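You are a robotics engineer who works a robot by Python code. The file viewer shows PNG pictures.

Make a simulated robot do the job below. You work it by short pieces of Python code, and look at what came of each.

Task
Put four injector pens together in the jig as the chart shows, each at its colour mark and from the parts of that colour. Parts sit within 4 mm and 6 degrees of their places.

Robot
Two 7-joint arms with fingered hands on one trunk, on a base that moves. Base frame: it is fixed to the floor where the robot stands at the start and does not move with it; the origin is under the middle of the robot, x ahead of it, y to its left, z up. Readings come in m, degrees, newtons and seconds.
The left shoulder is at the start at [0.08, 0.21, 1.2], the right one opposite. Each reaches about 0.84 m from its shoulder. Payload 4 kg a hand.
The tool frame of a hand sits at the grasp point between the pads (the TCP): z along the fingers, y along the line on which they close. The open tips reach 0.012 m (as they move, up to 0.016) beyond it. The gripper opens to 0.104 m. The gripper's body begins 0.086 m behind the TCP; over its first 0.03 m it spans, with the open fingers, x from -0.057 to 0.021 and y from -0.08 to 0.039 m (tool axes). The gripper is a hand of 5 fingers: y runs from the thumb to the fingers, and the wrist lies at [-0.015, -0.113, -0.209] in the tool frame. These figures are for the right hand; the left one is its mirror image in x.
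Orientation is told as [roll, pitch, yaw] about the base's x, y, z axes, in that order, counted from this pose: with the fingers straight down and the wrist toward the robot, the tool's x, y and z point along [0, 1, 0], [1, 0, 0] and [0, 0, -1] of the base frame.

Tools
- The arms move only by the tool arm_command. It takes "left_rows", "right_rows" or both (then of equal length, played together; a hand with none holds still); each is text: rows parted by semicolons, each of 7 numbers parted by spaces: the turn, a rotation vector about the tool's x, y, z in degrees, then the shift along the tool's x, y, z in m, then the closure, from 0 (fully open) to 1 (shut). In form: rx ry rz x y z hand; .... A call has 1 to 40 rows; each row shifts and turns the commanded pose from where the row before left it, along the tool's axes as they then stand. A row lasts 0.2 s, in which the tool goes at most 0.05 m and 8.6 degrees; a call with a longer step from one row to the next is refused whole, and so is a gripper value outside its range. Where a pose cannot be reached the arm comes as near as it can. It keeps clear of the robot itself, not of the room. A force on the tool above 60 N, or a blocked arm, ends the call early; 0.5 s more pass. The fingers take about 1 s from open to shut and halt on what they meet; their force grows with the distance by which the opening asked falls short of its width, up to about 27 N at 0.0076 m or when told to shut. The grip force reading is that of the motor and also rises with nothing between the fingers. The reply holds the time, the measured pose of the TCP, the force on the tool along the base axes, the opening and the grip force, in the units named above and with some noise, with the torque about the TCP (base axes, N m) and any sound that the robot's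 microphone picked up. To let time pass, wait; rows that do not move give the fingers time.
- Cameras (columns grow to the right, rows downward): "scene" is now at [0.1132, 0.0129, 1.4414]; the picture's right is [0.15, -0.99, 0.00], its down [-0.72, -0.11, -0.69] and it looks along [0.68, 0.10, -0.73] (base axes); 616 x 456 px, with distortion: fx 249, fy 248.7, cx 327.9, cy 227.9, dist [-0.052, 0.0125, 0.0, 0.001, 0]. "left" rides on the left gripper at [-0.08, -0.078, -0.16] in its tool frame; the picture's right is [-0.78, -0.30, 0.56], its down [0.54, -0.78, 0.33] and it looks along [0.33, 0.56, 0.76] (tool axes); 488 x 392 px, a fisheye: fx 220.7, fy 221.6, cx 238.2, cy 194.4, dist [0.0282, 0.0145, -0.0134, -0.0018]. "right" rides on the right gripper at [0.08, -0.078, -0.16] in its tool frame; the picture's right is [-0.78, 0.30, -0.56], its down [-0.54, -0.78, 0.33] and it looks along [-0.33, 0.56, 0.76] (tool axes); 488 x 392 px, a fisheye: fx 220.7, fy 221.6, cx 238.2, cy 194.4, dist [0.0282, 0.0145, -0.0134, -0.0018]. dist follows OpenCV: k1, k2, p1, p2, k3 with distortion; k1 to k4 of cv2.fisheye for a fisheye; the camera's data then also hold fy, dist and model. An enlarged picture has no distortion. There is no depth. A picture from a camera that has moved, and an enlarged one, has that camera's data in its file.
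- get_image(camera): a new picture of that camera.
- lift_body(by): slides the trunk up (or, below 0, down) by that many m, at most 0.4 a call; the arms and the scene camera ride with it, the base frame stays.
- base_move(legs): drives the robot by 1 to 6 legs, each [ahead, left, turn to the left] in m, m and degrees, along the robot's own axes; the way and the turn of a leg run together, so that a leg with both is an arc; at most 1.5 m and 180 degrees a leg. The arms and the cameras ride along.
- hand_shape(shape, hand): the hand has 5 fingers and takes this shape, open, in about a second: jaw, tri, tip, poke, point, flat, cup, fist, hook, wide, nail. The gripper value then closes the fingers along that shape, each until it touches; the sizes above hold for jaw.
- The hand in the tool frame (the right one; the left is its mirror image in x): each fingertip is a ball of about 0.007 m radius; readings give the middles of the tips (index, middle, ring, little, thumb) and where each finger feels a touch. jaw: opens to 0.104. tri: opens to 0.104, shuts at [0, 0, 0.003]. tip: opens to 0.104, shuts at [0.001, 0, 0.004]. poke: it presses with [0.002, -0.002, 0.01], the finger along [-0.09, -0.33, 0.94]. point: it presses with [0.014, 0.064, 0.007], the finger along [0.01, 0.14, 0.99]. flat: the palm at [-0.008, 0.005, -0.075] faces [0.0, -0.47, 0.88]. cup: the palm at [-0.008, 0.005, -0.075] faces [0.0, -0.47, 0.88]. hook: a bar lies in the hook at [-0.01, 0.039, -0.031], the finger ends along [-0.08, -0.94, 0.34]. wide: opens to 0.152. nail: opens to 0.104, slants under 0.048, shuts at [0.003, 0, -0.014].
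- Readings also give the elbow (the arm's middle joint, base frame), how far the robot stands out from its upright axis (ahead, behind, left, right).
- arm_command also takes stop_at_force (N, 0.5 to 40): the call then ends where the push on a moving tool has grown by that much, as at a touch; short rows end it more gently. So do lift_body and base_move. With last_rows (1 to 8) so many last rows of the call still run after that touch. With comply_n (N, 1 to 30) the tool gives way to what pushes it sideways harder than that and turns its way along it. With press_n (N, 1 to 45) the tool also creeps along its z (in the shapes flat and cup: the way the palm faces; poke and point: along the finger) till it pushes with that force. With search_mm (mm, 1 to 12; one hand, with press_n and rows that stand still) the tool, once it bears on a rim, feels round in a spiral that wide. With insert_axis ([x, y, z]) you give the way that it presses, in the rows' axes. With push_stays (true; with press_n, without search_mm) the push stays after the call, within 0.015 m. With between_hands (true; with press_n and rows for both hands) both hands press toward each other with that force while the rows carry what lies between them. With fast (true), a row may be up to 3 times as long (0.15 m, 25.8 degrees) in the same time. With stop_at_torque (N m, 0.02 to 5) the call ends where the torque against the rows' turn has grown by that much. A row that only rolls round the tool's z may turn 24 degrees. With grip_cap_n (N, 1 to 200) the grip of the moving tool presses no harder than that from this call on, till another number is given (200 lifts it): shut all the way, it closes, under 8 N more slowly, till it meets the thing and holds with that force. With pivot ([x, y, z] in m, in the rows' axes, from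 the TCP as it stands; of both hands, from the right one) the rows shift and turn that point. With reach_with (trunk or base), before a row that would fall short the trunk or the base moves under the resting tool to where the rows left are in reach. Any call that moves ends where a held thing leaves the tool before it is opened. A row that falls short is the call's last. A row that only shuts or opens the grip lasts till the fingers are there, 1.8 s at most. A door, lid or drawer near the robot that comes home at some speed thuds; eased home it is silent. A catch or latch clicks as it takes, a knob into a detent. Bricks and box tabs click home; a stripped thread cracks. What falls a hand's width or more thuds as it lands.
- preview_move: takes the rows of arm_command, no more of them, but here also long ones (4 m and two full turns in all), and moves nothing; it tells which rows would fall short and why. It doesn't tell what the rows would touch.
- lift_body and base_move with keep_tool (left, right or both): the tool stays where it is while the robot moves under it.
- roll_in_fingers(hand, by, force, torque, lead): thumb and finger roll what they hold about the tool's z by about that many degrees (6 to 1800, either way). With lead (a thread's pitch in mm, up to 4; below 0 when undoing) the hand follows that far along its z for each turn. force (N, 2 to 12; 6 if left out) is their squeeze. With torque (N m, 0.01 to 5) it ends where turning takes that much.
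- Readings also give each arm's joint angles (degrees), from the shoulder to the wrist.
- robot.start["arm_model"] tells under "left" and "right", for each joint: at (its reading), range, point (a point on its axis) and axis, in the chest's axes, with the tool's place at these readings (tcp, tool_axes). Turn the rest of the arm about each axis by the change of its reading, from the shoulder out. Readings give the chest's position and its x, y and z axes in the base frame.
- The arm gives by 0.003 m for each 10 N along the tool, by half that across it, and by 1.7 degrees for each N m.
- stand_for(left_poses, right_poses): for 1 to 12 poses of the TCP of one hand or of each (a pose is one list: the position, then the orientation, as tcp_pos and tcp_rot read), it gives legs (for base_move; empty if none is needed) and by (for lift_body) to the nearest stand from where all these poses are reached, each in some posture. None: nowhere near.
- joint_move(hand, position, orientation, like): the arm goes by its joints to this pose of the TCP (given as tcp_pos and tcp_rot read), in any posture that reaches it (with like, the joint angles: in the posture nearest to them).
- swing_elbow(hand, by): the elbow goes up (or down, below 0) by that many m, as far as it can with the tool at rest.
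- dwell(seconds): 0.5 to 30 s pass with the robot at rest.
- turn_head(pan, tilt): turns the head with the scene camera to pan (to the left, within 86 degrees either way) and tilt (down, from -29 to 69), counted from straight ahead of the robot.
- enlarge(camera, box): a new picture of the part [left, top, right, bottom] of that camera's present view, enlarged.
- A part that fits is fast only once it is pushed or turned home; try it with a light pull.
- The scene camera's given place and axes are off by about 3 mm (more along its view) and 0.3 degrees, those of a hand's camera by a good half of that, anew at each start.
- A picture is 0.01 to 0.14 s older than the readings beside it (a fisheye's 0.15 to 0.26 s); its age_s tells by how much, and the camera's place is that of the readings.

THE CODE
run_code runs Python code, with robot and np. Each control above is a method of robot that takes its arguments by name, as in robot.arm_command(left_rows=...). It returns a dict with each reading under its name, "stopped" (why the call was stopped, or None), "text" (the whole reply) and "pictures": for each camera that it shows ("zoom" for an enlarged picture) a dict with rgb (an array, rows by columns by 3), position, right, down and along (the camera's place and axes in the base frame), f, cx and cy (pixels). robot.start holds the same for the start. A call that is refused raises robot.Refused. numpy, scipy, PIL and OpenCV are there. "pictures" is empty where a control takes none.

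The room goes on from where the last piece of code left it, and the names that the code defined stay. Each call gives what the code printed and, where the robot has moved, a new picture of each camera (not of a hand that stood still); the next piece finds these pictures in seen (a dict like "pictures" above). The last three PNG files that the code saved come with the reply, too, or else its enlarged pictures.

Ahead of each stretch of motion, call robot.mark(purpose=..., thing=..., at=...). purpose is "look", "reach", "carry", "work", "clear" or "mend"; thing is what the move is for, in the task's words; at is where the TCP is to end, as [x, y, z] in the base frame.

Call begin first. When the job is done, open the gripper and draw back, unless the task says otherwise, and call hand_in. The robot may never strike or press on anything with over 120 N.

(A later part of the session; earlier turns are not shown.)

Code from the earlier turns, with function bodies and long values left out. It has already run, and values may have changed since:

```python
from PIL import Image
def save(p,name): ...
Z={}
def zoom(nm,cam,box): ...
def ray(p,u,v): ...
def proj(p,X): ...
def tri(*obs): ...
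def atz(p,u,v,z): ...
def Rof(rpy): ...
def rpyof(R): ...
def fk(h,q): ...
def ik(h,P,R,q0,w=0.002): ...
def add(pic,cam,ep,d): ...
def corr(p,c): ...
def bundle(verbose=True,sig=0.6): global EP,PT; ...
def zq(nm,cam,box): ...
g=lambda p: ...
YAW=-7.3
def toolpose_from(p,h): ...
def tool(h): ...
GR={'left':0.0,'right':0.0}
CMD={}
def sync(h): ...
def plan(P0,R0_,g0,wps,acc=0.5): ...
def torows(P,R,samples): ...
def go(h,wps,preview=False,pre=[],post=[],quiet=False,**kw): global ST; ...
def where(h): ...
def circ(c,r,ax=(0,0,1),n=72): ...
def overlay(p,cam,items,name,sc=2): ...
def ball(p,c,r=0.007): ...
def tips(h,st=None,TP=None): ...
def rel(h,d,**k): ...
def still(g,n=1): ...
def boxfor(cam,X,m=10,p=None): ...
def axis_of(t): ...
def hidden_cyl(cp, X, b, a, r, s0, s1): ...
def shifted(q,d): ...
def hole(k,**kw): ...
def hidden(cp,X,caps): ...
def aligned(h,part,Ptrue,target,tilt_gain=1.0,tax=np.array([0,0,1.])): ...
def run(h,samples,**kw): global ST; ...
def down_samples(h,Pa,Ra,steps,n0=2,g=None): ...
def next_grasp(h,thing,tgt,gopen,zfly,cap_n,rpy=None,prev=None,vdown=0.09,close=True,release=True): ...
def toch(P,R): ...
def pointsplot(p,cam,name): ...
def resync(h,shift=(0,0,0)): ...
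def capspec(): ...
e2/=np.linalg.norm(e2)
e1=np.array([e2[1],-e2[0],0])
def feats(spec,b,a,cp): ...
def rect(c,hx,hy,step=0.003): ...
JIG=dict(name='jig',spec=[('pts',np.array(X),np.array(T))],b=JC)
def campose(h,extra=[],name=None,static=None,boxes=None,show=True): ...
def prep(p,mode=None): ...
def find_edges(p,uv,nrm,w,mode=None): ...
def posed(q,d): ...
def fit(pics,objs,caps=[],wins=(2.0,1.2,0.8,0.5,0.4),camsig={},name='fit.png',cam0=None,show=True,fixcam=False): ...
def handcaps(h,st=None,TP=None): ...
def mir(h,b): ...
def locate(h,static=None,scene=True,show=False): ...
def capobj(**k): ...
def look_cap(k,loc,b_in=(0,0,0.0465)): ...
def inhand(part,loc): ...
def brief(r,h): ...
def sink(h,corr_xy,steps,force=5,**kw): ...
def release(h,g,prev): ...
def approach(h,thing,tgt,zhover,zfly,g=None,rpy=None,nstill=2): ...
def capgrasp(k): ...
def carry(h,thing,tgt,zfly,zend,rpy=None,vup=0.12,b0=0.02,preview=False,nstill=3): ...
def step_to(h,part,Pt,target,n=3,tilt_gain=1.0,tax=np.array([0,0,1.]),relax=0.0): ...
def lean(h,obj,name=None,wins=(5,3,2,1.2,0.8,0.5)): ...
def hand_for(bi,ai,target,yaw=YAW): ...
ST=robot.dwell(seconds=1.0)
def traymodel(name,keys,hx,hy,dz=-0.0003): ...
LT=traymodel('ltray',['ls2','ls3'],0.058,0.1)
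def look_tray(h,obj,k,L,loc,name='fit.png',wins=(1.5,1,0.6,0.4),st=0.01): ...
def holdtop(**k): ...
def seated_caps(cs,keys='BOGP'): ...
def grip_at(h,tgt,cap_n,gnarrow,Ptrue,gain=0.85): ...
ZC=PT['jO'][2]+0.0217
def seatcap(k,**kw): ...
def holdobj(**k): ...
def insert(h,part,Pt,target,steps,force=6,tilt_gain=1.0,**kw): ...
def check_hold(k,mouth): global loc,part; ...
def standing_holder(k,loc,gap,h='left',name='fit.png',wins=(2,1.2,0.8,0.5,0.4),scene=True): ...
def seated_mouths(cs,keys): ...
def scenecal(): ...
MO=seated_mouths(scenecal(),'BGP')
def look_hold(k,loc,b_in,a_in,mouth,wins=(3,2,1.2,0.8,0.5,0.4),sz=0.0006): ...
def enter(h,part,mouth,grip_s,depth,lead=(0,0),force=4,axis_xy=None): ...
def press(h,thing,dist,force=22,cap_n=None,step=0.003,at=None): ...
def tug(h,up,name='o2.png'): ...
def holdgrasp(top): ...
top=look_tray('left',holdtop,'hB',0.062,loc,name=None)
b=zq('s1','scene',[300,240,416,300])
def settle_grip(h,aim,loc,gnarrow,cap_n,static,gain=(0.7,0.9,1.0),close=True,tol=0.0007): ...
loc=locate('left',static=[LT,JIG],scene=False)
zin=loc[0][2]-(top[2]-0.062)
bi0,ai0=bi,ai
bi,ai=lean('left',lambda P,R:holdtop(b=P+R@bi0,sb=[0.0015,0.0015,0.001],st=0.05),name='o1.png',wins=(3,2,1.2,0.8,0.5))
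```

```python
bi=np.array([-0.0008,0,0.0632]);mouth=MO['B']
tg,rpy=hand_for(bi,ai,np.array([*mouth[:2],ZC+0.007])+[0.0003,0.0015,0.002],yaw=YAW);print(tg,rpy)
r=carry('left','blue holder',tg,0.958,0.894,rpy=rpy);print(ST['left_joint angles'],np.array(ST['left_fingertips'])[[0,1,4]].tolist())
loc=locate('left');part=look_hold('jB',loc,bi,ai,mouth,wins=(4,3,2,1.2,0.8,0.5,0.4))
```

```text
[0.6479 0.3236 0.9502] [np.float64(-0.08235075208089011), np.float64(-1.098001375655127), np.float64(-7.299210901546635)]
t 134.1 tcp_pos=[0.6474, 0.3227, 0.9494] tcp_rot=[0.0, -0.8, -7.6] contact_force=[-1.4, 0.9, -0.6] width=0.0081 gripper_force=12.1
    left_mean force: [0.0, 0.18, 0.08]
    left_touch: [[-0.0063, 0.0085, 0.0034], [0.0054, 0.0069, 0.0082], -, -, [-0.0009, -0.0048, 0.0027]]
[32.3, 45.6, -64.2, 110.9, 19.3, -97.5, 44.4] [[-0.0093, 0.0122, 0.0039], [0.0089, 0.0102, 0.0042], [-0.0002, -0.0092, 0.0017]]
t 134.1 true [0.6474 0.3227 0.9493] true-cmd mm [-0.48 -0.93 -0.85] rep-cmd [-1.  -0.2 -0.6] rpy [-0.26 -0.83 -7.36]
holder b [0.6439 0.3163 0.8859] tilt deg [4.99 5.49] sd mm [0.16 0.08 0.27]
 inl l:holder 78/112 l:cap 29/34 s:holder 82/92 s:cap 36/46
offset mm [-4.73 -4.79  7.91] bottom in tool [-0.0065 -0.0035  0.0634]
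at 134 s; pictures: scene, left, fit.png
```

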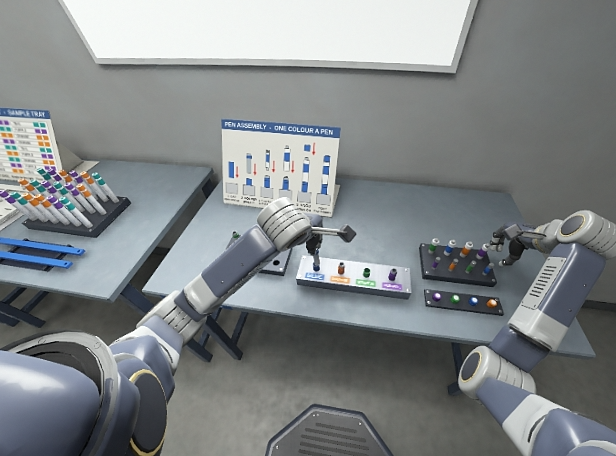

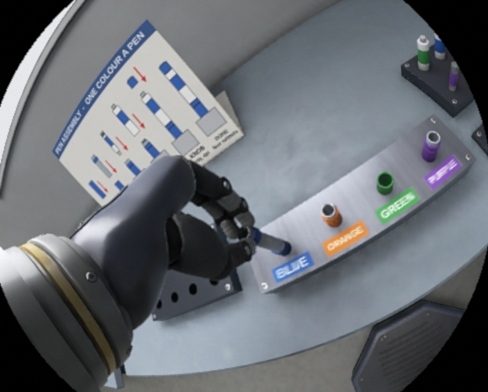

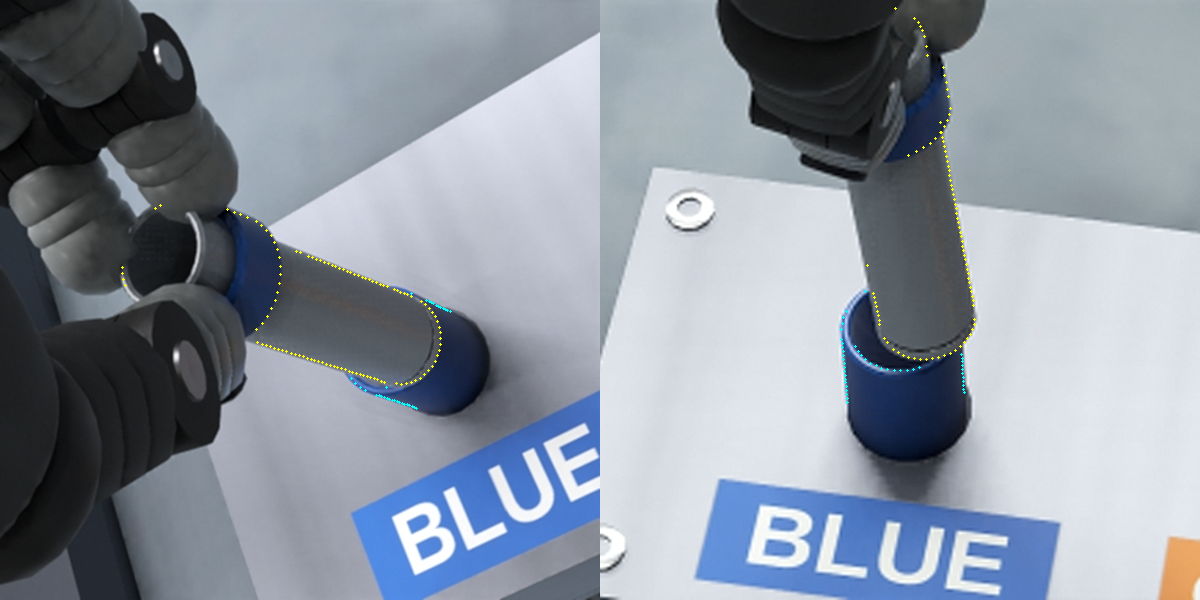

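```python
IH=inhand(part,loc)
r=step_to('left',part,loc[0],mouth+[0.0,0.0,0.003],n=4)
loc=locate('left');Pt,Rt=loc[:2]
off1=Pt+Rt@IH[0]-mouth;print('by hand pose: offset',off1*1000,np.degrees(Rt@IH[1])[:2],np.array(ST['left_fingertips'])[[0,1,4]].tolist())
part=look_hold('jB',loc,IH[0],IH[1],mouth,wins=(2,1.2,0.8,0.5,0.4),sz=0.0004)
```

```text
cmd step mm [-0.78 -1.27 -4.52] rpy [ 5.97 -5.3  -7.64]
t 135.6 tcp_pos=[0.6488, 0.323, 0.946] tcp_rot=[6.1, -5.1, -7.9] contact_force=[-0.4, -0.6, 0.3] width=0.0081 gripper_force=12.3
    left_mean force: [-0.22, -0.17, -0.3]
    left_touch: [[-0.0062, 0.0081, 0.0039], [0.0046, 0.0074, 0.0084], -, -, [-0.0011, -0.0045, 0.0027]]
t 135.6 true [0.6483 0.3236 0.9445] true-cmd mm [ 1.24  1.32 -1.2 ] rep-cmd [ 1.4  1.2 -0.9] rpy [ 5.94 -5.29 -7.7 ]
by hand pose: offset [2.0266 2.3639 2.6605] [-0.2584 -0.0908] [[-0.0081, 0.0126, 0.0046], [0.0089, 0.0102, 0.0042], [-0.0009, -0.0097, 0.0027]]
holder b [0.6503 0.3226 0.8813] tilt deg [-0.19 -0.03] sd mm [0.2  0.15 0.3 ]
 inl l:holder 81/119 l:cap 23/48 s:holder 25/60 s:cap 52/55
offset mm [1.63 1.57 3.33] bottom in tool [-0.0073 -0.0037  0.0626]
at 136 s; pictures: scene, left, fit.png
```

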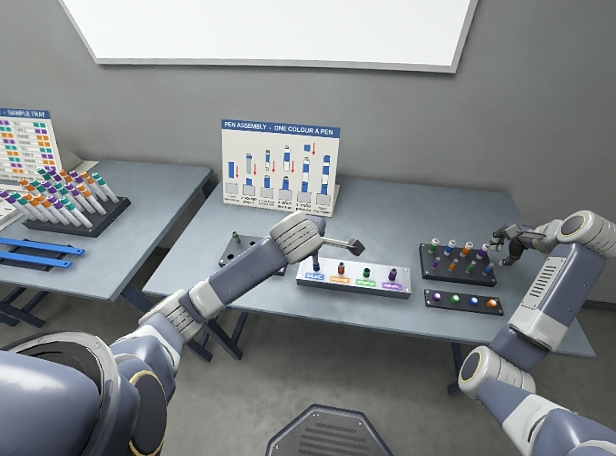

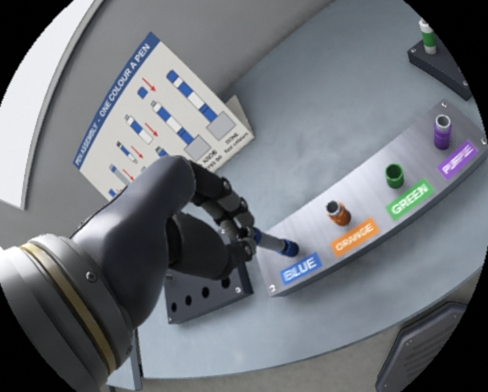

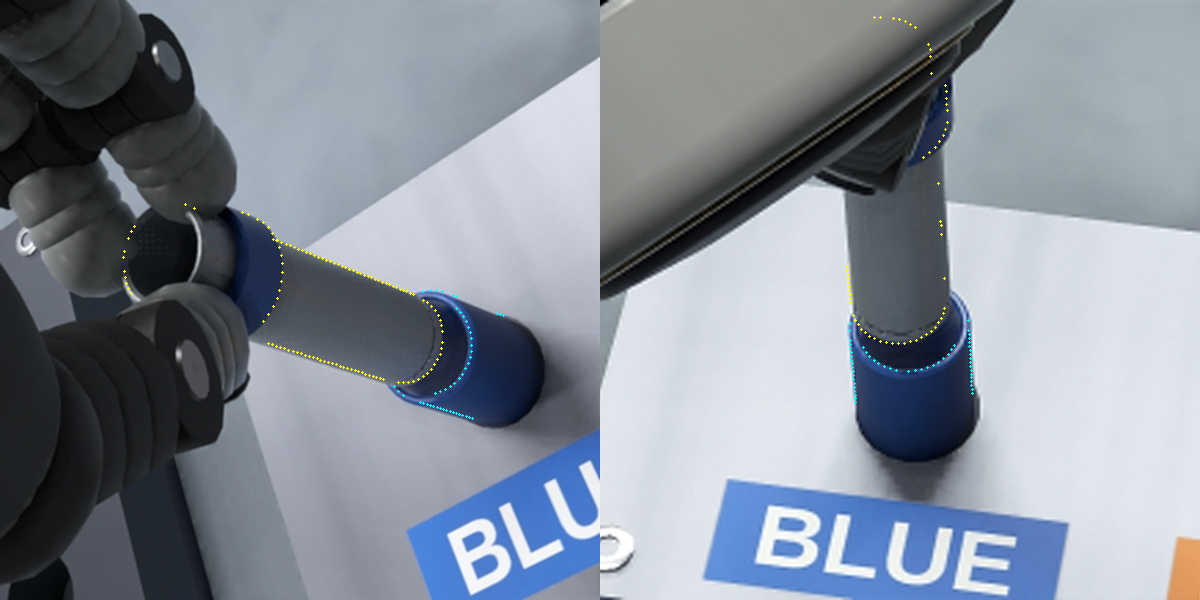

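```python
def nudge(h,d):
    P,R=CMD[h];d=np.array(d);s=[(P+d*0.6,R,GR[h])]+[(P+d,R,GR[h])]*4
    return run(h,s)
IH=inhand(part,loc)
nudge('left',[-0.0011,-0.0011,-0.001])
loc=locate('left');Pt,Rt=loc[:2]
off1=Pt+Rt@IH[0]-mouth;print('by hand pose: offset',off1*1000,np.degrees(Rt@IH[1])[:2])
part=look_hold('jB',loc,IH[0],IH[1],mouth,wins=(1.5,1.2,0.8,0.5,0.4),sz=0.0004)
```

```text
t 136.7 tcp_pos=[0.646, 0.321, 0.9433] tcp_rot=[6.1, -5.1, -7.9] contact_force=[0.0, 0.3, -0.2] width=0.0081 gripper_force=12.2
    left_mean force: [0.04, 0.15, -0.19]
    left_touch: [[-0.0054, 0.0082, 0.0038], [0.0052, 0.0062, 0.0082], -, -, [-0.0018, -0.0044, 0.0034]]
t 136.7 true [0.6456 0.3224 0.9428] true-cmd mm [-0.34  1.19 -1.85] rep-cmd [-0.2  0.9 -1. ] rpy [ 5.97 -5.25 -7.7 ]
by hand pose: offset [-1.0804  0.3753  1.6755] [-0.1558 -0.0698]
holder b [0.647  0.3211 0.8806] tilt deg [-0.2  -0.24] sd mm [0.17 0.12 0.24]
 inl l:holder 76/124 l:cap 16/41 s:holder 43/83 s:cap 41/56
offset mm [-1.61  0.01  2.61] bottom in tool [-0.0076 -0.0041  0.0616]
at 137 s; pictures: scene, fit.png
```

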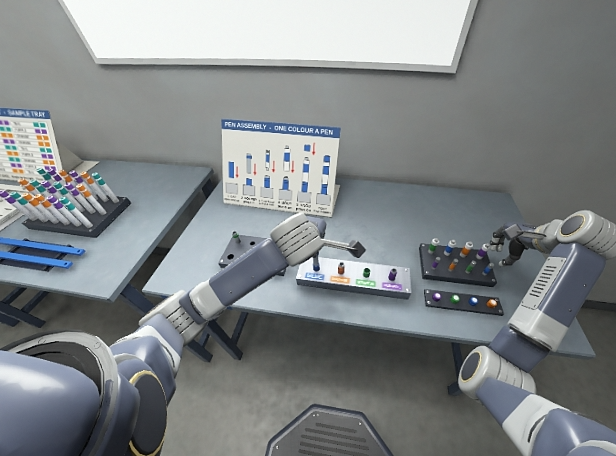

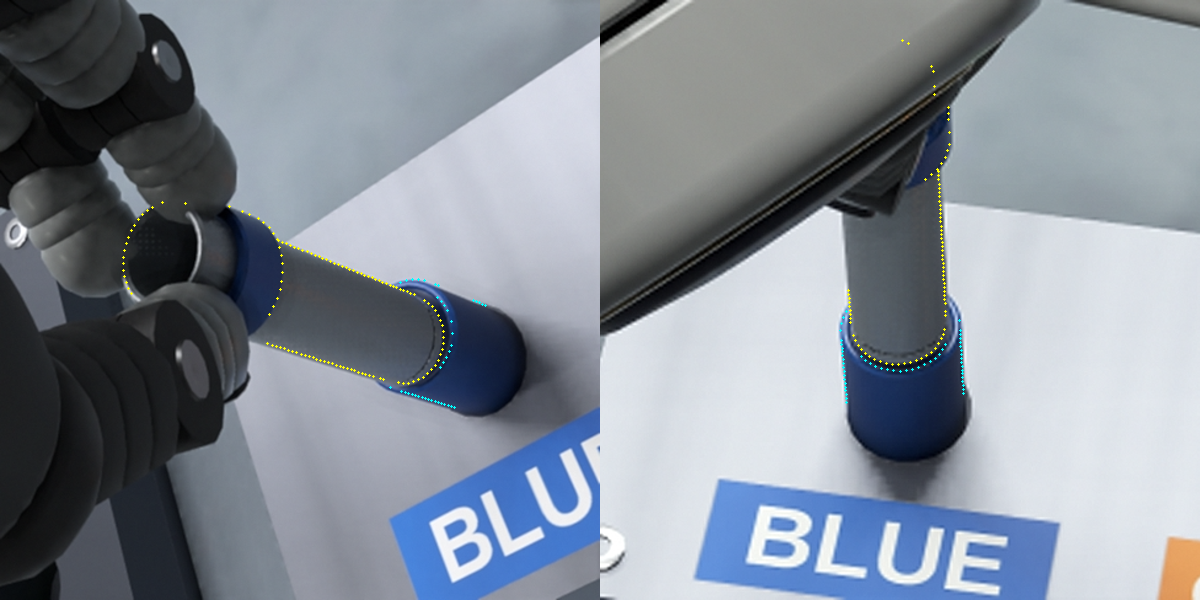

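```python
pt=dict(part,b=mouth+[-0.0003,0.0001,0.0018],a=np.array([0,0,1.]))
r=enter('left',pt,mouth,0.059,0.020,axis_xy=(mouth+PT['jB'])/2)
where('left');save(zq('a4','left',[218,200,298,280]),'o1.png')
if not r['stopped']:
    r=press('left','blue holder',0.027+0.0042)
    loc=locate('left');top=standing_holder('jB',loc,0.001);print('top in tool',loc[1].T@(top-loc[0]))
```

```text
lateral [ 0.3 -0.1  0. ] then [ 0.21 -0.26  0.  ]
t 138.6 tcp_pos=[0.648, 0.3218, 0.9234] tcp_rot=[6.1, -5.1, -7.9] contact_force=[0.0, 0.0, -0.5] width=0.0091 gripper_force=8.5
    left_touch: [[-0.0049, 0.0075, 0.0032], [0.0057, 0.0073, 0.0087], -, -, [-0.0018, -0.0062, 0.0031]]
left tool [0.6475 0.3221 0.9229] [ 6.14 -5.09 -7.8 ] minus cmd mm [1.32 1.12 0.01] reading minus tool [ 0.5 -0.3  0.5]
t 141.8 tcp_pos=[0.6471, 0.3223, 0.8952] tcp_rot=[6.0, -5.4, -7.8] contact_force=[-0.7, 0.6, 8.1] width=0.0086 gripper_force=12.3
    left_mean force: [-0.22, -0.14, 8.25]
    left_touch: [[-0.0056, 0.0081, 0.004], [0.0056, 0.0078, 0.0081], -, -, [-0.0011, -0.0047, 0.0041]]
tips [[-0.0084, 0.0123, 0.0038], [0.0089, 0.0102, 0.0042], [-0.0001, -0.0091, 0.0015]]
t 141.8 true [0.6471 0.3234 0.8945] true-cmd mm [0.88 2.4  2.82] rep-cmd [1.3 2.3 3.5] rpy [ 5.94 -5.5  -7.71]
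holder b [0.6483 0.321  0.8337] tilt deg [-0.36  0.43] sd mm [0.42 0.39 0.59]
 inl l:holder 50/60 s:holder 6/6
ring gap mm 2.69 top from hole [-0.6   0.77 39.39]
top in tool [-0.0016  0.0012 -0.0013]
at 142 s; pictures: scene, left, o1.png, fit.png
```

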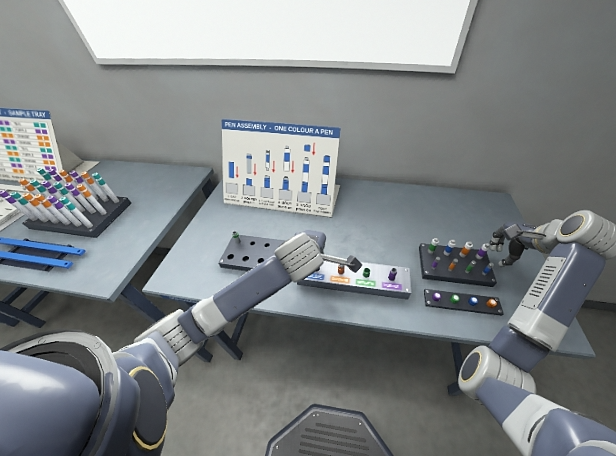

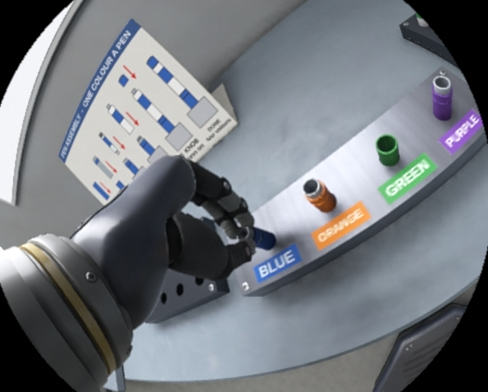

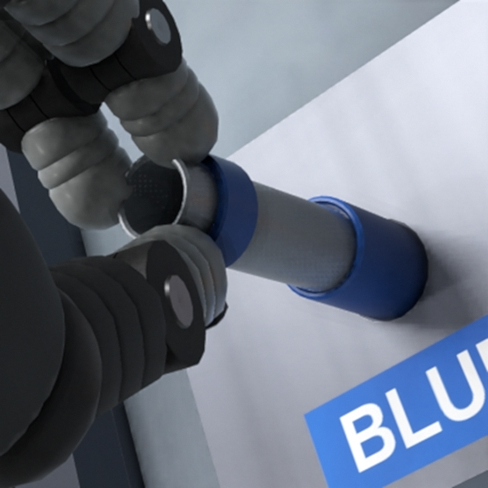

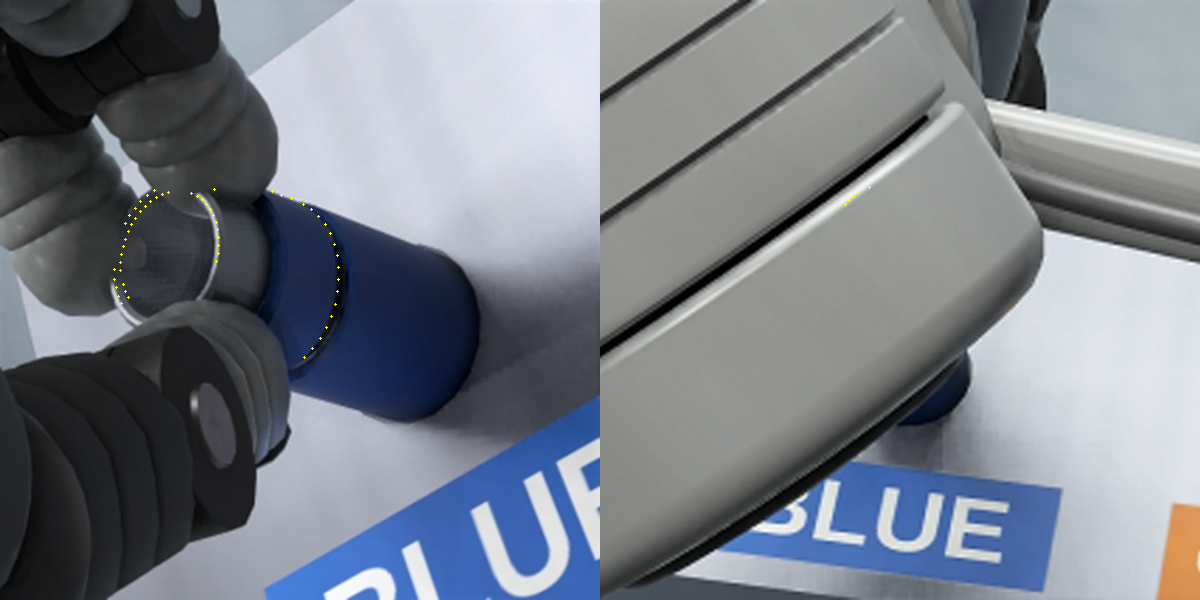

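```python
r=press('left','blue holder',0.0042)
loc=locate('left',scene=False);top=standing_holder('jB',loc,0.000,scene=False);print('top in tool',loc[1].T@(top-loc[0]))
```

```text
t 143.3 tcp_pos=[0.6481, 0.3222, 0.8931] tcp_rot=[6.1, -5.6, -7.8] contact_force=[-1.2, -1.1, 12.3] width=0.0092 gripper_force=12.2
    left_mean force: [-0.61, 0.19, 12.96]
    left_touch: [[-0.0064, 0.0079, 0.0038], [0.005, 0.0071, 0.0066], -, -, [-0.0012, -0.0063, 0.0033]]
    heard: snap
tips [[-0.0082, 0.0114, 0.0025], [0.0101, 0.0089, 0.0036], [-0.0001, -0.0091, 0.0015]]
t 143.3 true [0.6475 0.3225 0.8926] true-cmd mm [1.34 1.51 5.12] rep-cmd [2.1 1.  6.3] rpy [ 5.89 -5.67 -7.77]
holder b [0.6485 0.3209 0.8318] tilt deg [-0.11 -0.12] sd mm [0.45 0.41 0.75]
 inl l:holder 41/49
ring gap mm 0.83 top from hole [-0.14 -0.03 37.53]
top in tool [-0.0015  0.0012 -0.0013]
at 143 s; pictures: scene, fit.png
```

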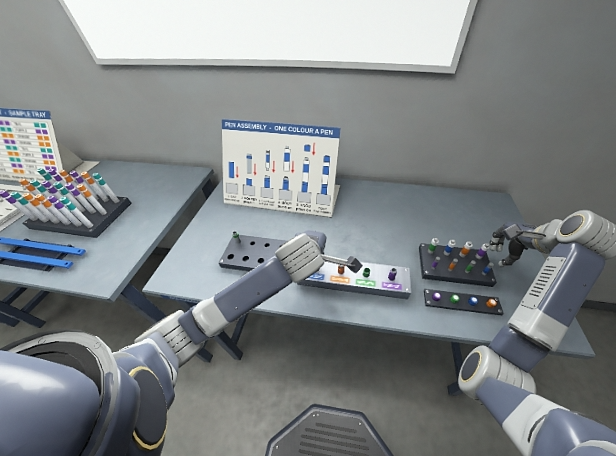

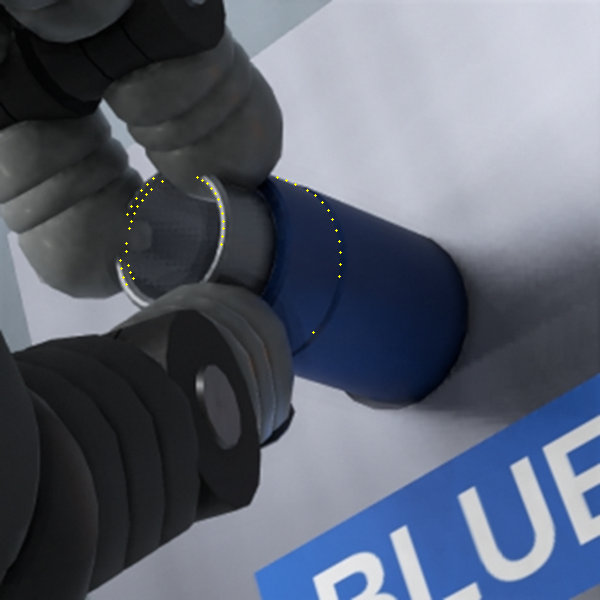

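```python
tug('left',0.008)
release('left',0.74,'blue holder')
def holdgrasp(top): return top+e1*0.0003+[0,0,0.0002]
approach('left','green holder',holdgrasp(PT['hG'])+[-0.0005,-0.0012,0],0.907,0.92,g=0.74,nstill=3)
loc=locate('left',static=[LT,JIG])
top=look_tray('left',holdtop,'hG',0.062,loc,name='fit.png')
print('hand minus aim',(loc[0]-holdgrasp(top))*1000)
b=zq('s1','scene',[300,240,416,300]);save(b,'o1.png')
```

```text
t 144.6 tcp_pos=[0.6474, 0.321, 0.8934] tcp_rot=[6.1, -5.1, -7.9] contact_force=[-0.3, 1.2, 0.0] width=0.008 gripper_force=8.2
    left_touch: [[-0.0058, 0.008, 0.0038], [0.0041, 0.0062, 0.0079], -, -, [-0.0017, -0.0059, 0.0046]]
t 146.1 tcp_pos=[0.6473, 0.3207, 0.8933] tcp_rot=[6.1, -5.1, -7.9] contact_force=[-0.5, 0.2, -0.1] width=0.0267 gripper_force=0.0
    left_mean force: [-0.03, -0.04, 0.07]
t 149.0 tcp_pos=[0.7534, 0.5752, 0.9052] tcp_rot=[-0.1, -0.1, -7.4] contact_force=[0.0, -0.4, -1.3] width=0.0268 gripper_force=0.1
    left_mean force: [0.12, -0.1, -0.03]
t 149.0 true [0.7524 0.5762 0.9055] true-cmd mm [ 0.67  1.53 -1.46] rep-cmd [ 0.9  0.6 -0.7] rpy [-0.12 -0.09 -7.32]
holder b [0.7517 0.5769 0.8261] tilt deg [ 0.01 -0.21] sd mm [0.41 0.31 0.3 ]
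 inl l:holder 61/83 s:holder 75/85
top minus map mm [-0.1899  0.7914  0.0482]
hand minus aim [ 0.3595 -0.4596 17.2866]
at 149 s; pictures: scene, left, o2.png, fit.png, o1.png
```

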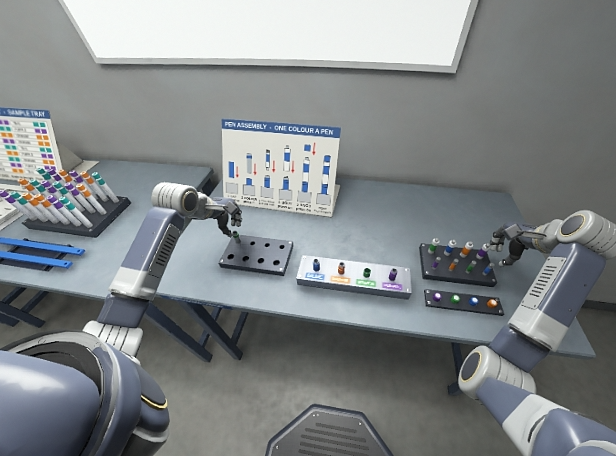

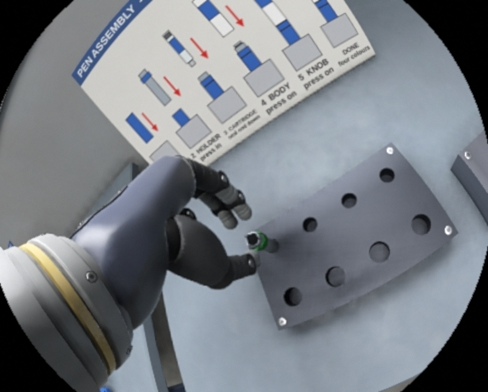

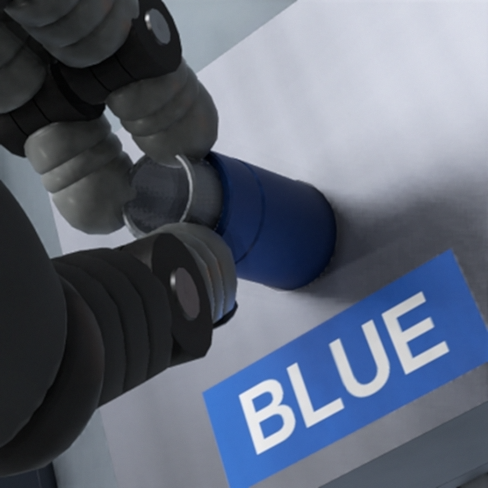

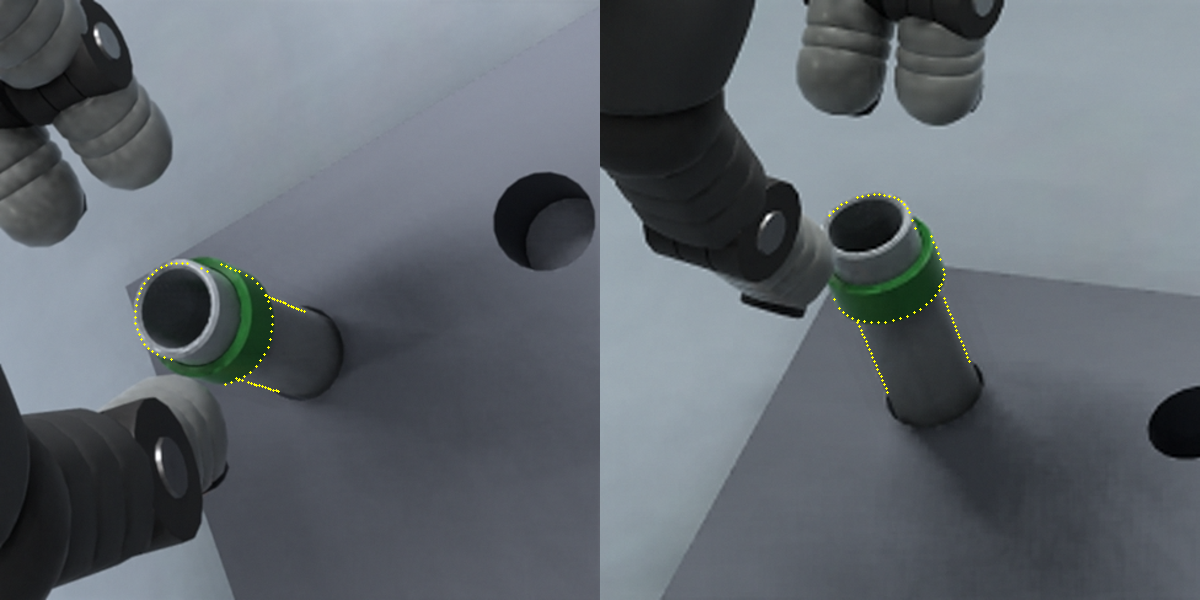

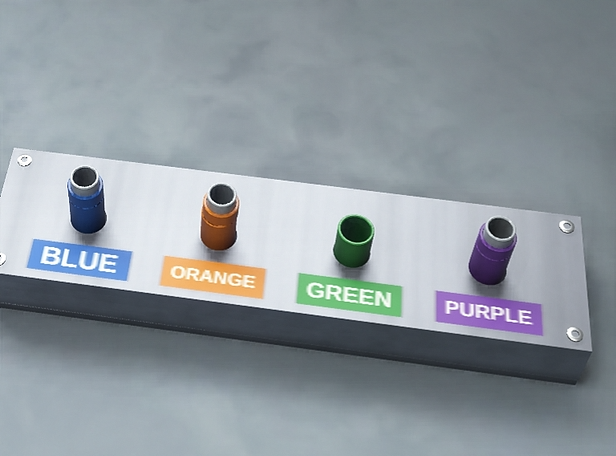

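```python
loc=settle_grip('left',holdgrasp(top),loc,0.82,12,[LT,JIG],gain=(1.5,1.0,1.0))
loc=locate('left',static=[LT,JIG],scene=False);zin=loc[0][2]-(top[2]-0.062);print('bottom below TCP',zin)
bi,ai=lean('left',lambda P,R:holdtop(b=top-[0,0,0.062]+P-loc[0],sb=[0.0006,0.0006,0.0003],st=0.1),name='o1.png',wins=(3,2,1.2,0.8,0.5))
MO=seated_mouths(scenecal(),'G')
```

```text
t 150.4 true [0.7512 0.5762 0.8884] true-cmd mm [ 0.03  1.1  -1.34] rep-cmd [ 0.2  0.8 -2. ] rpy [-0.1  -0.15 -7.36]
left to go mm [ 0.82  0.43 -0.12]
t 152.2 tcp_pos=[0.7545, 0.5763, 0.8889] tcp_rot=[0.0, -0.2, -7.4] contact_force=[1.5, 0.6, 0.9] width=0.0073 gripper_force=8.4
    left_mean force: [0.36, 0.36, 0.42]
    left_touch: [[-0.0044, 0.0079, 0.0045], [0.0042, 0.0072, 0.0111], -, -, [-0.0001, -0.0062, 0.0025]]
tips [[-0.009, 0.0124, 0.004], [0.008, 0.0103, 0.004], [0.0, -0.0125, 0.003]]
t 152.2 true [0.7526 0.5767 0.8888] true-cmd mm [ 0.78  1.59 -0.87] rep-cmd [0.7 1.8 0.2] rpy [-0.03 -0.22 -7.32]
bottom below TCP 0.0627921771776836
holder b [0.7517 0.5767 0.8271] tilt deg [ 1.03 -0.95] sd mm [0.5 0.4 0.3]
 inl l:holder 47/66
bottom in tool [-0.0003 -0.001   0.0628] axis in tool [-0.8092  1.3742]
G mouth from hole mm [-0.61 -0.11 21.66]
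at 152 s; pictures: scene, left, o1.png
```

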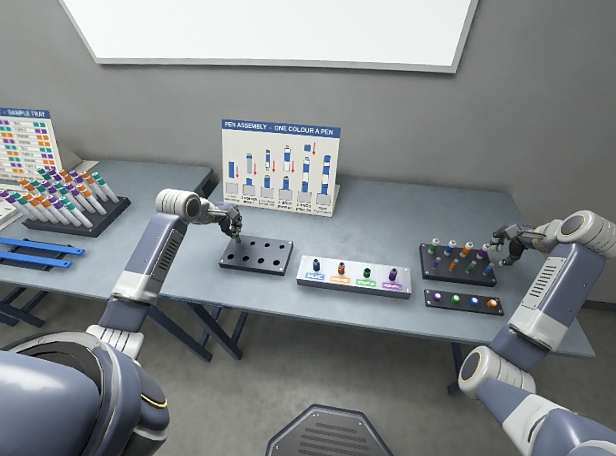

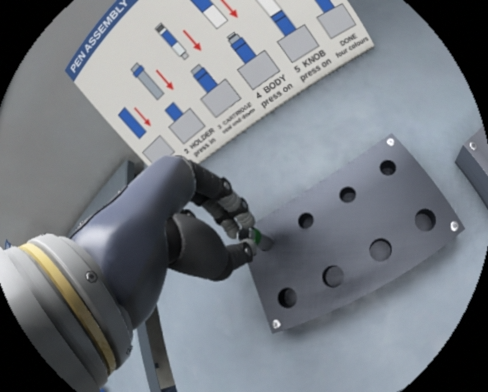

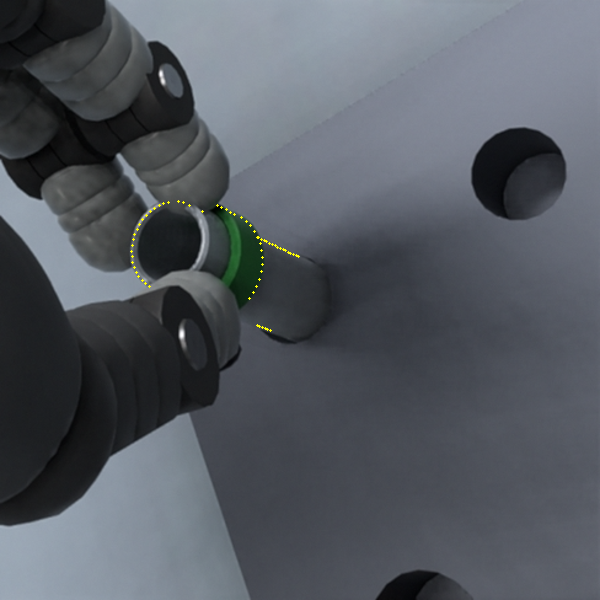

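```python
bi=np.array([-0.006,-0.004,0.0625]);ai=np.array([0.088,0.075,-1]);ai/=np.linalg.norm(ai);mouth=MO['G']
tg,rpy=hand_for(bi,ai,np.array([*mouth[:2],ZC+0.007])+[0.0003,0.0012,0.0012],yaw=-38);print(tg,rpy)
r=carry('left','green holder',tg,0.97,0.894,rpy=rpy);print(ST['left_joint angles'],np.array(ST['left_fingertips'])[[0,1,4]].tolist())
loc=locate('left');part=look_hold('jG',loc,bi,ai,mouth,wins=(4,3,2,1.2,0.8,0.5,0.4))
```

```text
[0.6302 0.1838 0.9491] [np.float64(5.017933084404222), np.float64(-4.263296944988069), np.float64(-38.186894101196266)]
t 156.5 tcp_pos=[0.6309, 0.1825, 0.9483] tcp_rot=[4.9, -4.0, -38.2] contact_force=[0.1, -0.4, 0.3] width=0.0076 gripper_force=8.2
    left_mean force: [0.28, -0.1, 0.02]
    left_touch: [[-0.0059, 0.008, 0.0042], [0.0049, 0.0053, 0.0077], -, -, [-0.0006, -0.0061, 0.0044]]
[16.4, 55.3, -70.4, 100.9, 27.7, -82.2, 35.3] [[-0.009, 0.0124, 0.004], [0.0088, 0.0091, 0.0041], [0.0003, -0.0108, 0.0034]]
t 156.5 true [0.6293 0.1826 0.9461] true-cmd mm [-0.87 -1.23 -3.05] rep-cmd [-0.4 -0.3 -2.5] rpy [  4.95  -4.06 -38.12]
holder b [0.6295 0.1804 0.8835] tilt deg [0.19 0.76] sd mm [0.2  0.08 0.31]
 inl l:holder 85/122 l:cap 40/56 s:holder 66/86 s:cap 50/60
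offset mm [-0.59 -1.41  5.58] bottom in tool [-0.007  -0.0029  0.0621]
at 157 s; pictures: scene, left, fit.png
```

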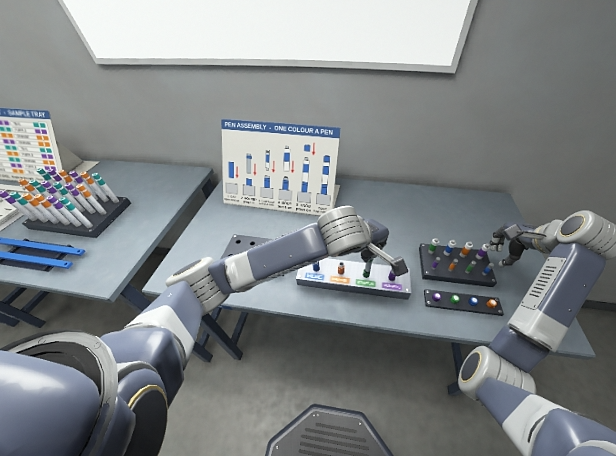

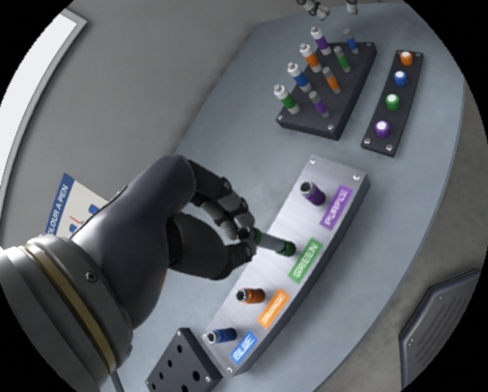

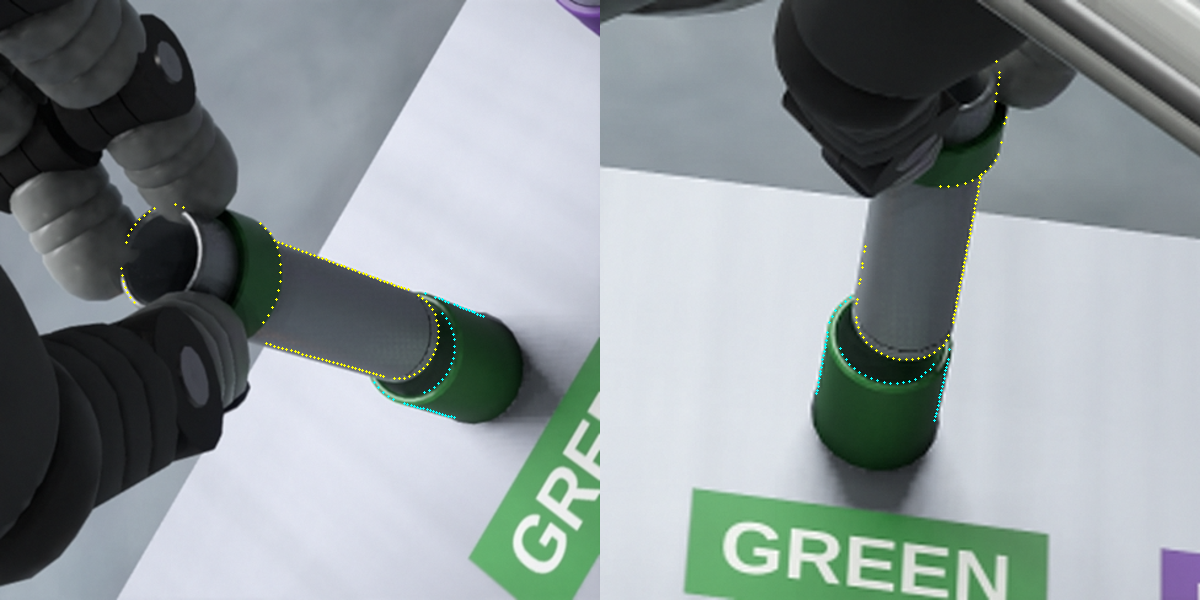

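```python
IH=inhand(part,loc)
nudge('left',[0.0003,0.0007,-0.0033])
loc=locate('left');Pt,Rt=loc[:2]
off1=Pt+Rt@IH[0]-mouth;print('by hand pose: offset',off1*1000,np.degrees(Rt@IH[1])[:2])
part=look_hold('jG',loc,IH[0],IH[1],mouth,wins=(1.5,1.2,0.8,0.5,0.4),sz=0.0003)
off=(part['b']-mouth+off1)/2
if np.linalg.norm(off[:2])<0.0011 and np.linalg.norm(off1-off)<0.0006:
    pt=dict(part,b=mouth+off*[0.5,0.5,1],a=np.array([0,0,1.]))
    r=enter('left',pt,mouth,0.059,0.018,axis_xy=(mouth+PT['jG'])/2)
    if not r['stopped']:
        r=press('left','green holder',0.029+0.007)
        loc=locate('left',scene=False);top=standing_holder('jG',loc,0.0005,scene=False,name='o1.png')
```

```text
t 157.6 tcp_pos=[0.63, 0.1861, 0.9433] tcp_rot=[4.9, -4.0, -38.2] contact_force=[-0.7, -0.3, 0.2] width=0.0076 gripper_force=8.9
    left_mean force: [0.3, 0.47, -0.21]
    left_touch: [[-0.0067, 0.0075, 0.0041], [0.0049, 0.0062, 0.0078], -, -, [-0.0009, -0.0063, 0.0036]]
t 157.6 true [0.6302 0.1852 0.9429] true-cmd mm [-0.24  0.76 -2.94] rep-cmd [-0.9  1.5 -1.8] rpy [  4.94  -4.04 -38.12]
by hand pose: offset [0.3189 1.2888 2.3878] [0.2113 0.7493]
holder b [0.6303 0.183  0.8805] tilt deg [0.16 0.86] sd mm [0.18 0.08 0.24]
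 inl l:holder 80/111 l:cap 40/55 s:holder 71/89 s:cap 44/57
offset mm [0.2  1.19 2.56] bottom in tool [-0.0071 -0.0029  0.0619]
at 158 s; pictures: scene, left, fit.png
```

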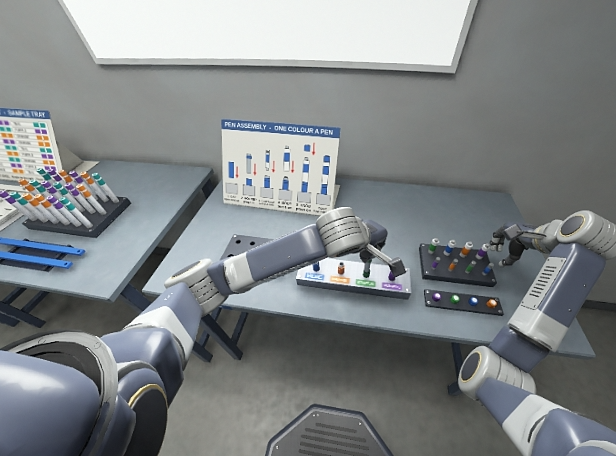

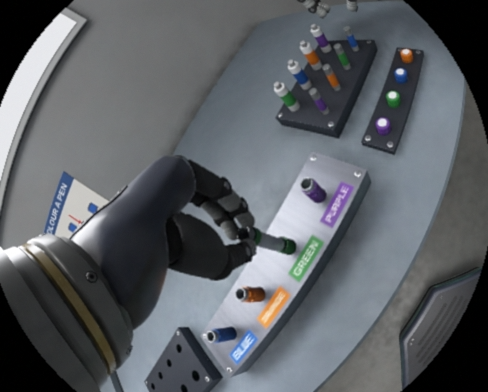

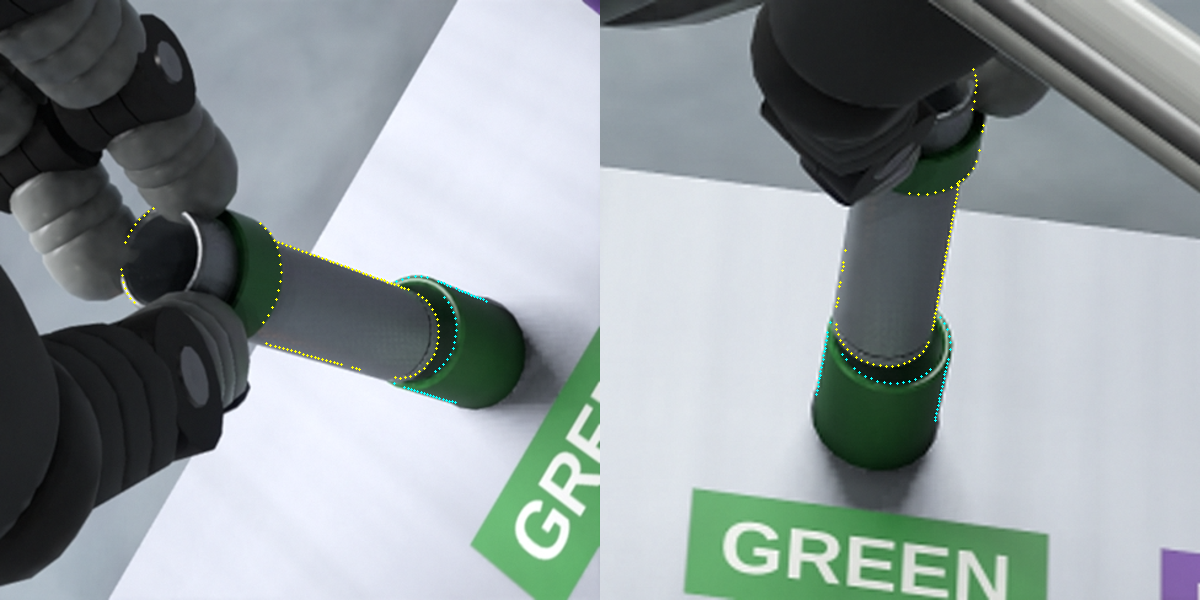

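```python
pt=dict(part,b=mouth+[0.0,0.00025,0.0025],a=np.array([0,0.006,1.]))
r=enter('left',pt,mouth,0.059,0.018,axis_xy=(mouth+PT['jG'])/2-[0.0003,0,0])
where('left');save(zq('a4','left',[218,200,298,280]),'o2.png')
if not r['stopped']:
    r=press('left','green holder',0.029+0.007)
    loc=locate('left',scene=False);top=standing_holder('jG',loc,0.0005,scene=False,name='o1.png')
```

```text
lateral [ 0.   -0.25  0.  ] then [ 0.01 -0.55  0.  ]
t 159.5 tcp_pos=[0.6316, 0.1851, 0.9254] tcp_rot=[4.9, -4.0, -38.2] contact_force=[-0.5, -1.0, 0.9] width=0.0077 gripper_force=8.6
    left_touch: [[-0.0058, 0.0078, 0.0046], [0.0043, 0.0057, 0.006], -, -, [-0.0015, -0.006, 0.0028]]
left tool [0.6314 0.1848 0.9254] [  5.02  -4.   -38.22] minus cmd mm [0.87 0.87 0.12] reading minus tool [ 0.2  0.3 -0. ]
t 163.1 tcp_pos=[0.6318, 0.1828, 0.894] tcp_rot=[5.0, -4.4, -38.2] contact_force=[0.7, 0.3, 8.3] width=0.0093 gripper_force=12.3
    left_mean force: [0.05, 0.2, 8.96]
    left_touch: [[-0.0066, 0.0066, 0.0029], [0.0062, 0.0046, 0.0069], -, -, [-0.0007, -0.0062, 0.0041]]
    heard: snap
tips [[-0.0093, 0.0108, 0.0029], [0.0096, 0.0084, 0.0039], [0.0012, -0.0112, 0.0016]]
t 163.1 true [0.6306 0.1832 0.8925] true-cmd mm [ 0.09 -0.72  3.16] rep-cmd [-0.5 -0.6  3.3] rpy [  4.94  -4.45 -38.13]
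holder b [0.6307 0.1818 0.8318] tilt deg [-0.09 -0.12] sd mm [0.48 0.39 0.74]
 inl l:holder 46/56
ring gap mm 0.84 top from hole [-0.11 -0.18 37.54]
at 163 s; pictures: scene, left, o2.png, o1.png
```

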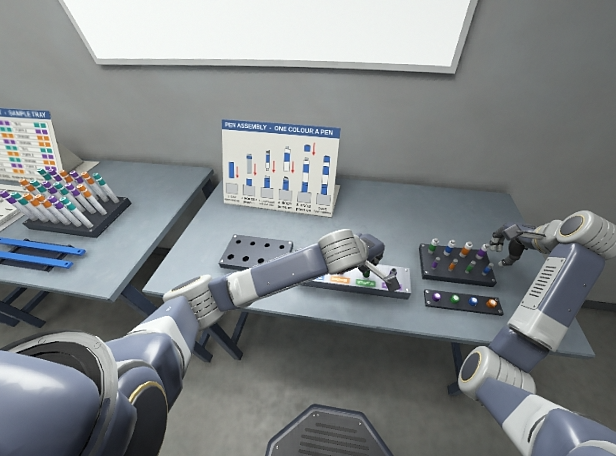

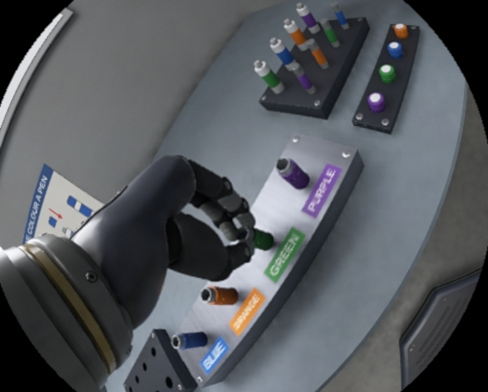

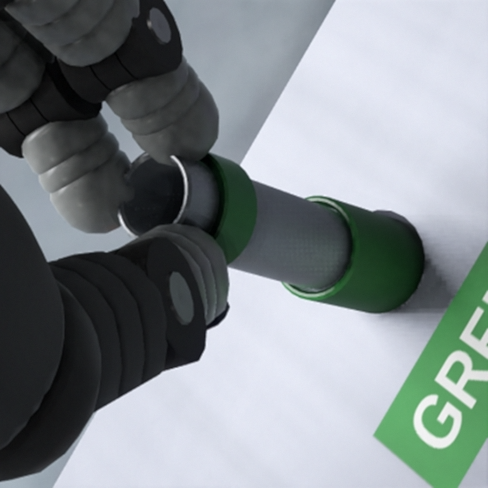

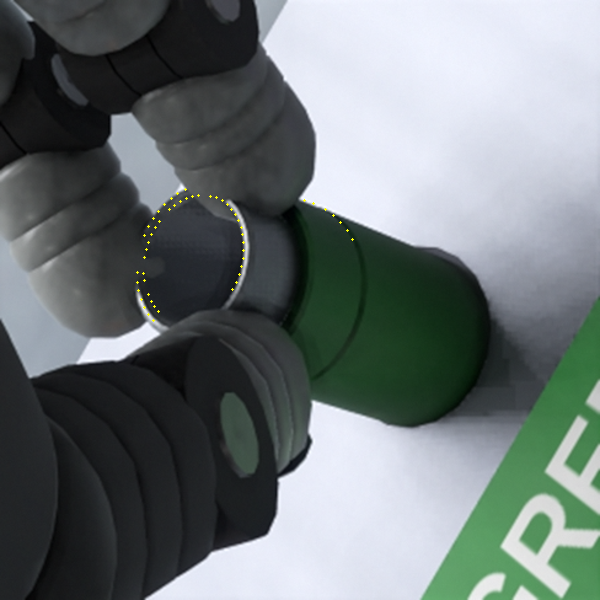

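```python
tug('left',0.0065)
release('left',0.70,'green holder')
P=CMD['left'][0]
wp=[dict(p=[P[0],P[1],0.935],v=0.15,b=0.025),dict(p=[0.66,0.52,0.95],rpy=[0,0,-55],g=0.5)]
go('left',wp,preview=True)
robot.mark(purpose='clear',thing='left hand away from the jig',at=[0.66,0.52,0.95])
r=go('left',wp,post=still(0.5,2));print(ST['left_joint angles'])
b=zq('s1','scene',[300,240,416,300]);pl=robot.get_image(camera='left')['pictures']['left']
LB=boxfor('left',[PT['jB']+e2*0.04,PT['jP']-e2*0.04,PT['jB']+[0,0,0.05],PT['jP']+[0,0,0.05]],15,pl);print(LB)
a=zq('l1x','left',LB)
Image.fromarray(np.hstack([a['rgb'][:456],b['rgb']])).save('o1.png')
```

```text
t 164.1 tcp_pos=[0.6312, 0.1844, 0.8945] tcp_rot=[4.9, -4.1, -38.2] contact_force=[-0.3, 0.6, 0.2] width=0.0074 gripper_force=8.3
    left_touch: [[-0.0061, 0.0081, 0.0038], [0.0051, 0.0052, 0.0081], -, -, [-0.001, -0.0064, 0.0035]]
t 165.6 tcp_pos=[0.6314, 0.1843, 0.8946] tcp_rot=[4.9, -4.1, -38.2] contact_force=[-0.3, -0.4, 0.3] width=0.032 gripper_force=0.1
    left_mean force: [0.04, -0.11, -0.28]
11 every row is in reach
left fingertips at the last pose, as now bent (base frame): [[0.666, 0.497, 0.945], [0.682, 0.507, 0.945], [0.678, 0.54, 1.005], [0.687, 0.548, 1.013], [0.647, 0.54, 0.946]]
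t 168.9 tcp_pos=[0.6592, 0.5185, 0.9492] tcp_rot=[-0.1, 0.0, -55.2] contact_force=[-0.2, 0.2, -0.3] width=0.0506 gripper_force=0.0
    left_mean force: [-0.06, 0.19, 0.01]
[70.6, 57.5, -64.3, 92.6, 78.9, -83.7, -37.2]
[np.float64(281.30896070525), np.float64(0.13724969462131753), np.float64(340.0743829648725), np.float64(152.16764432709374)]
at 169 s; pictures: scene, left, o2.png, o1.png
```

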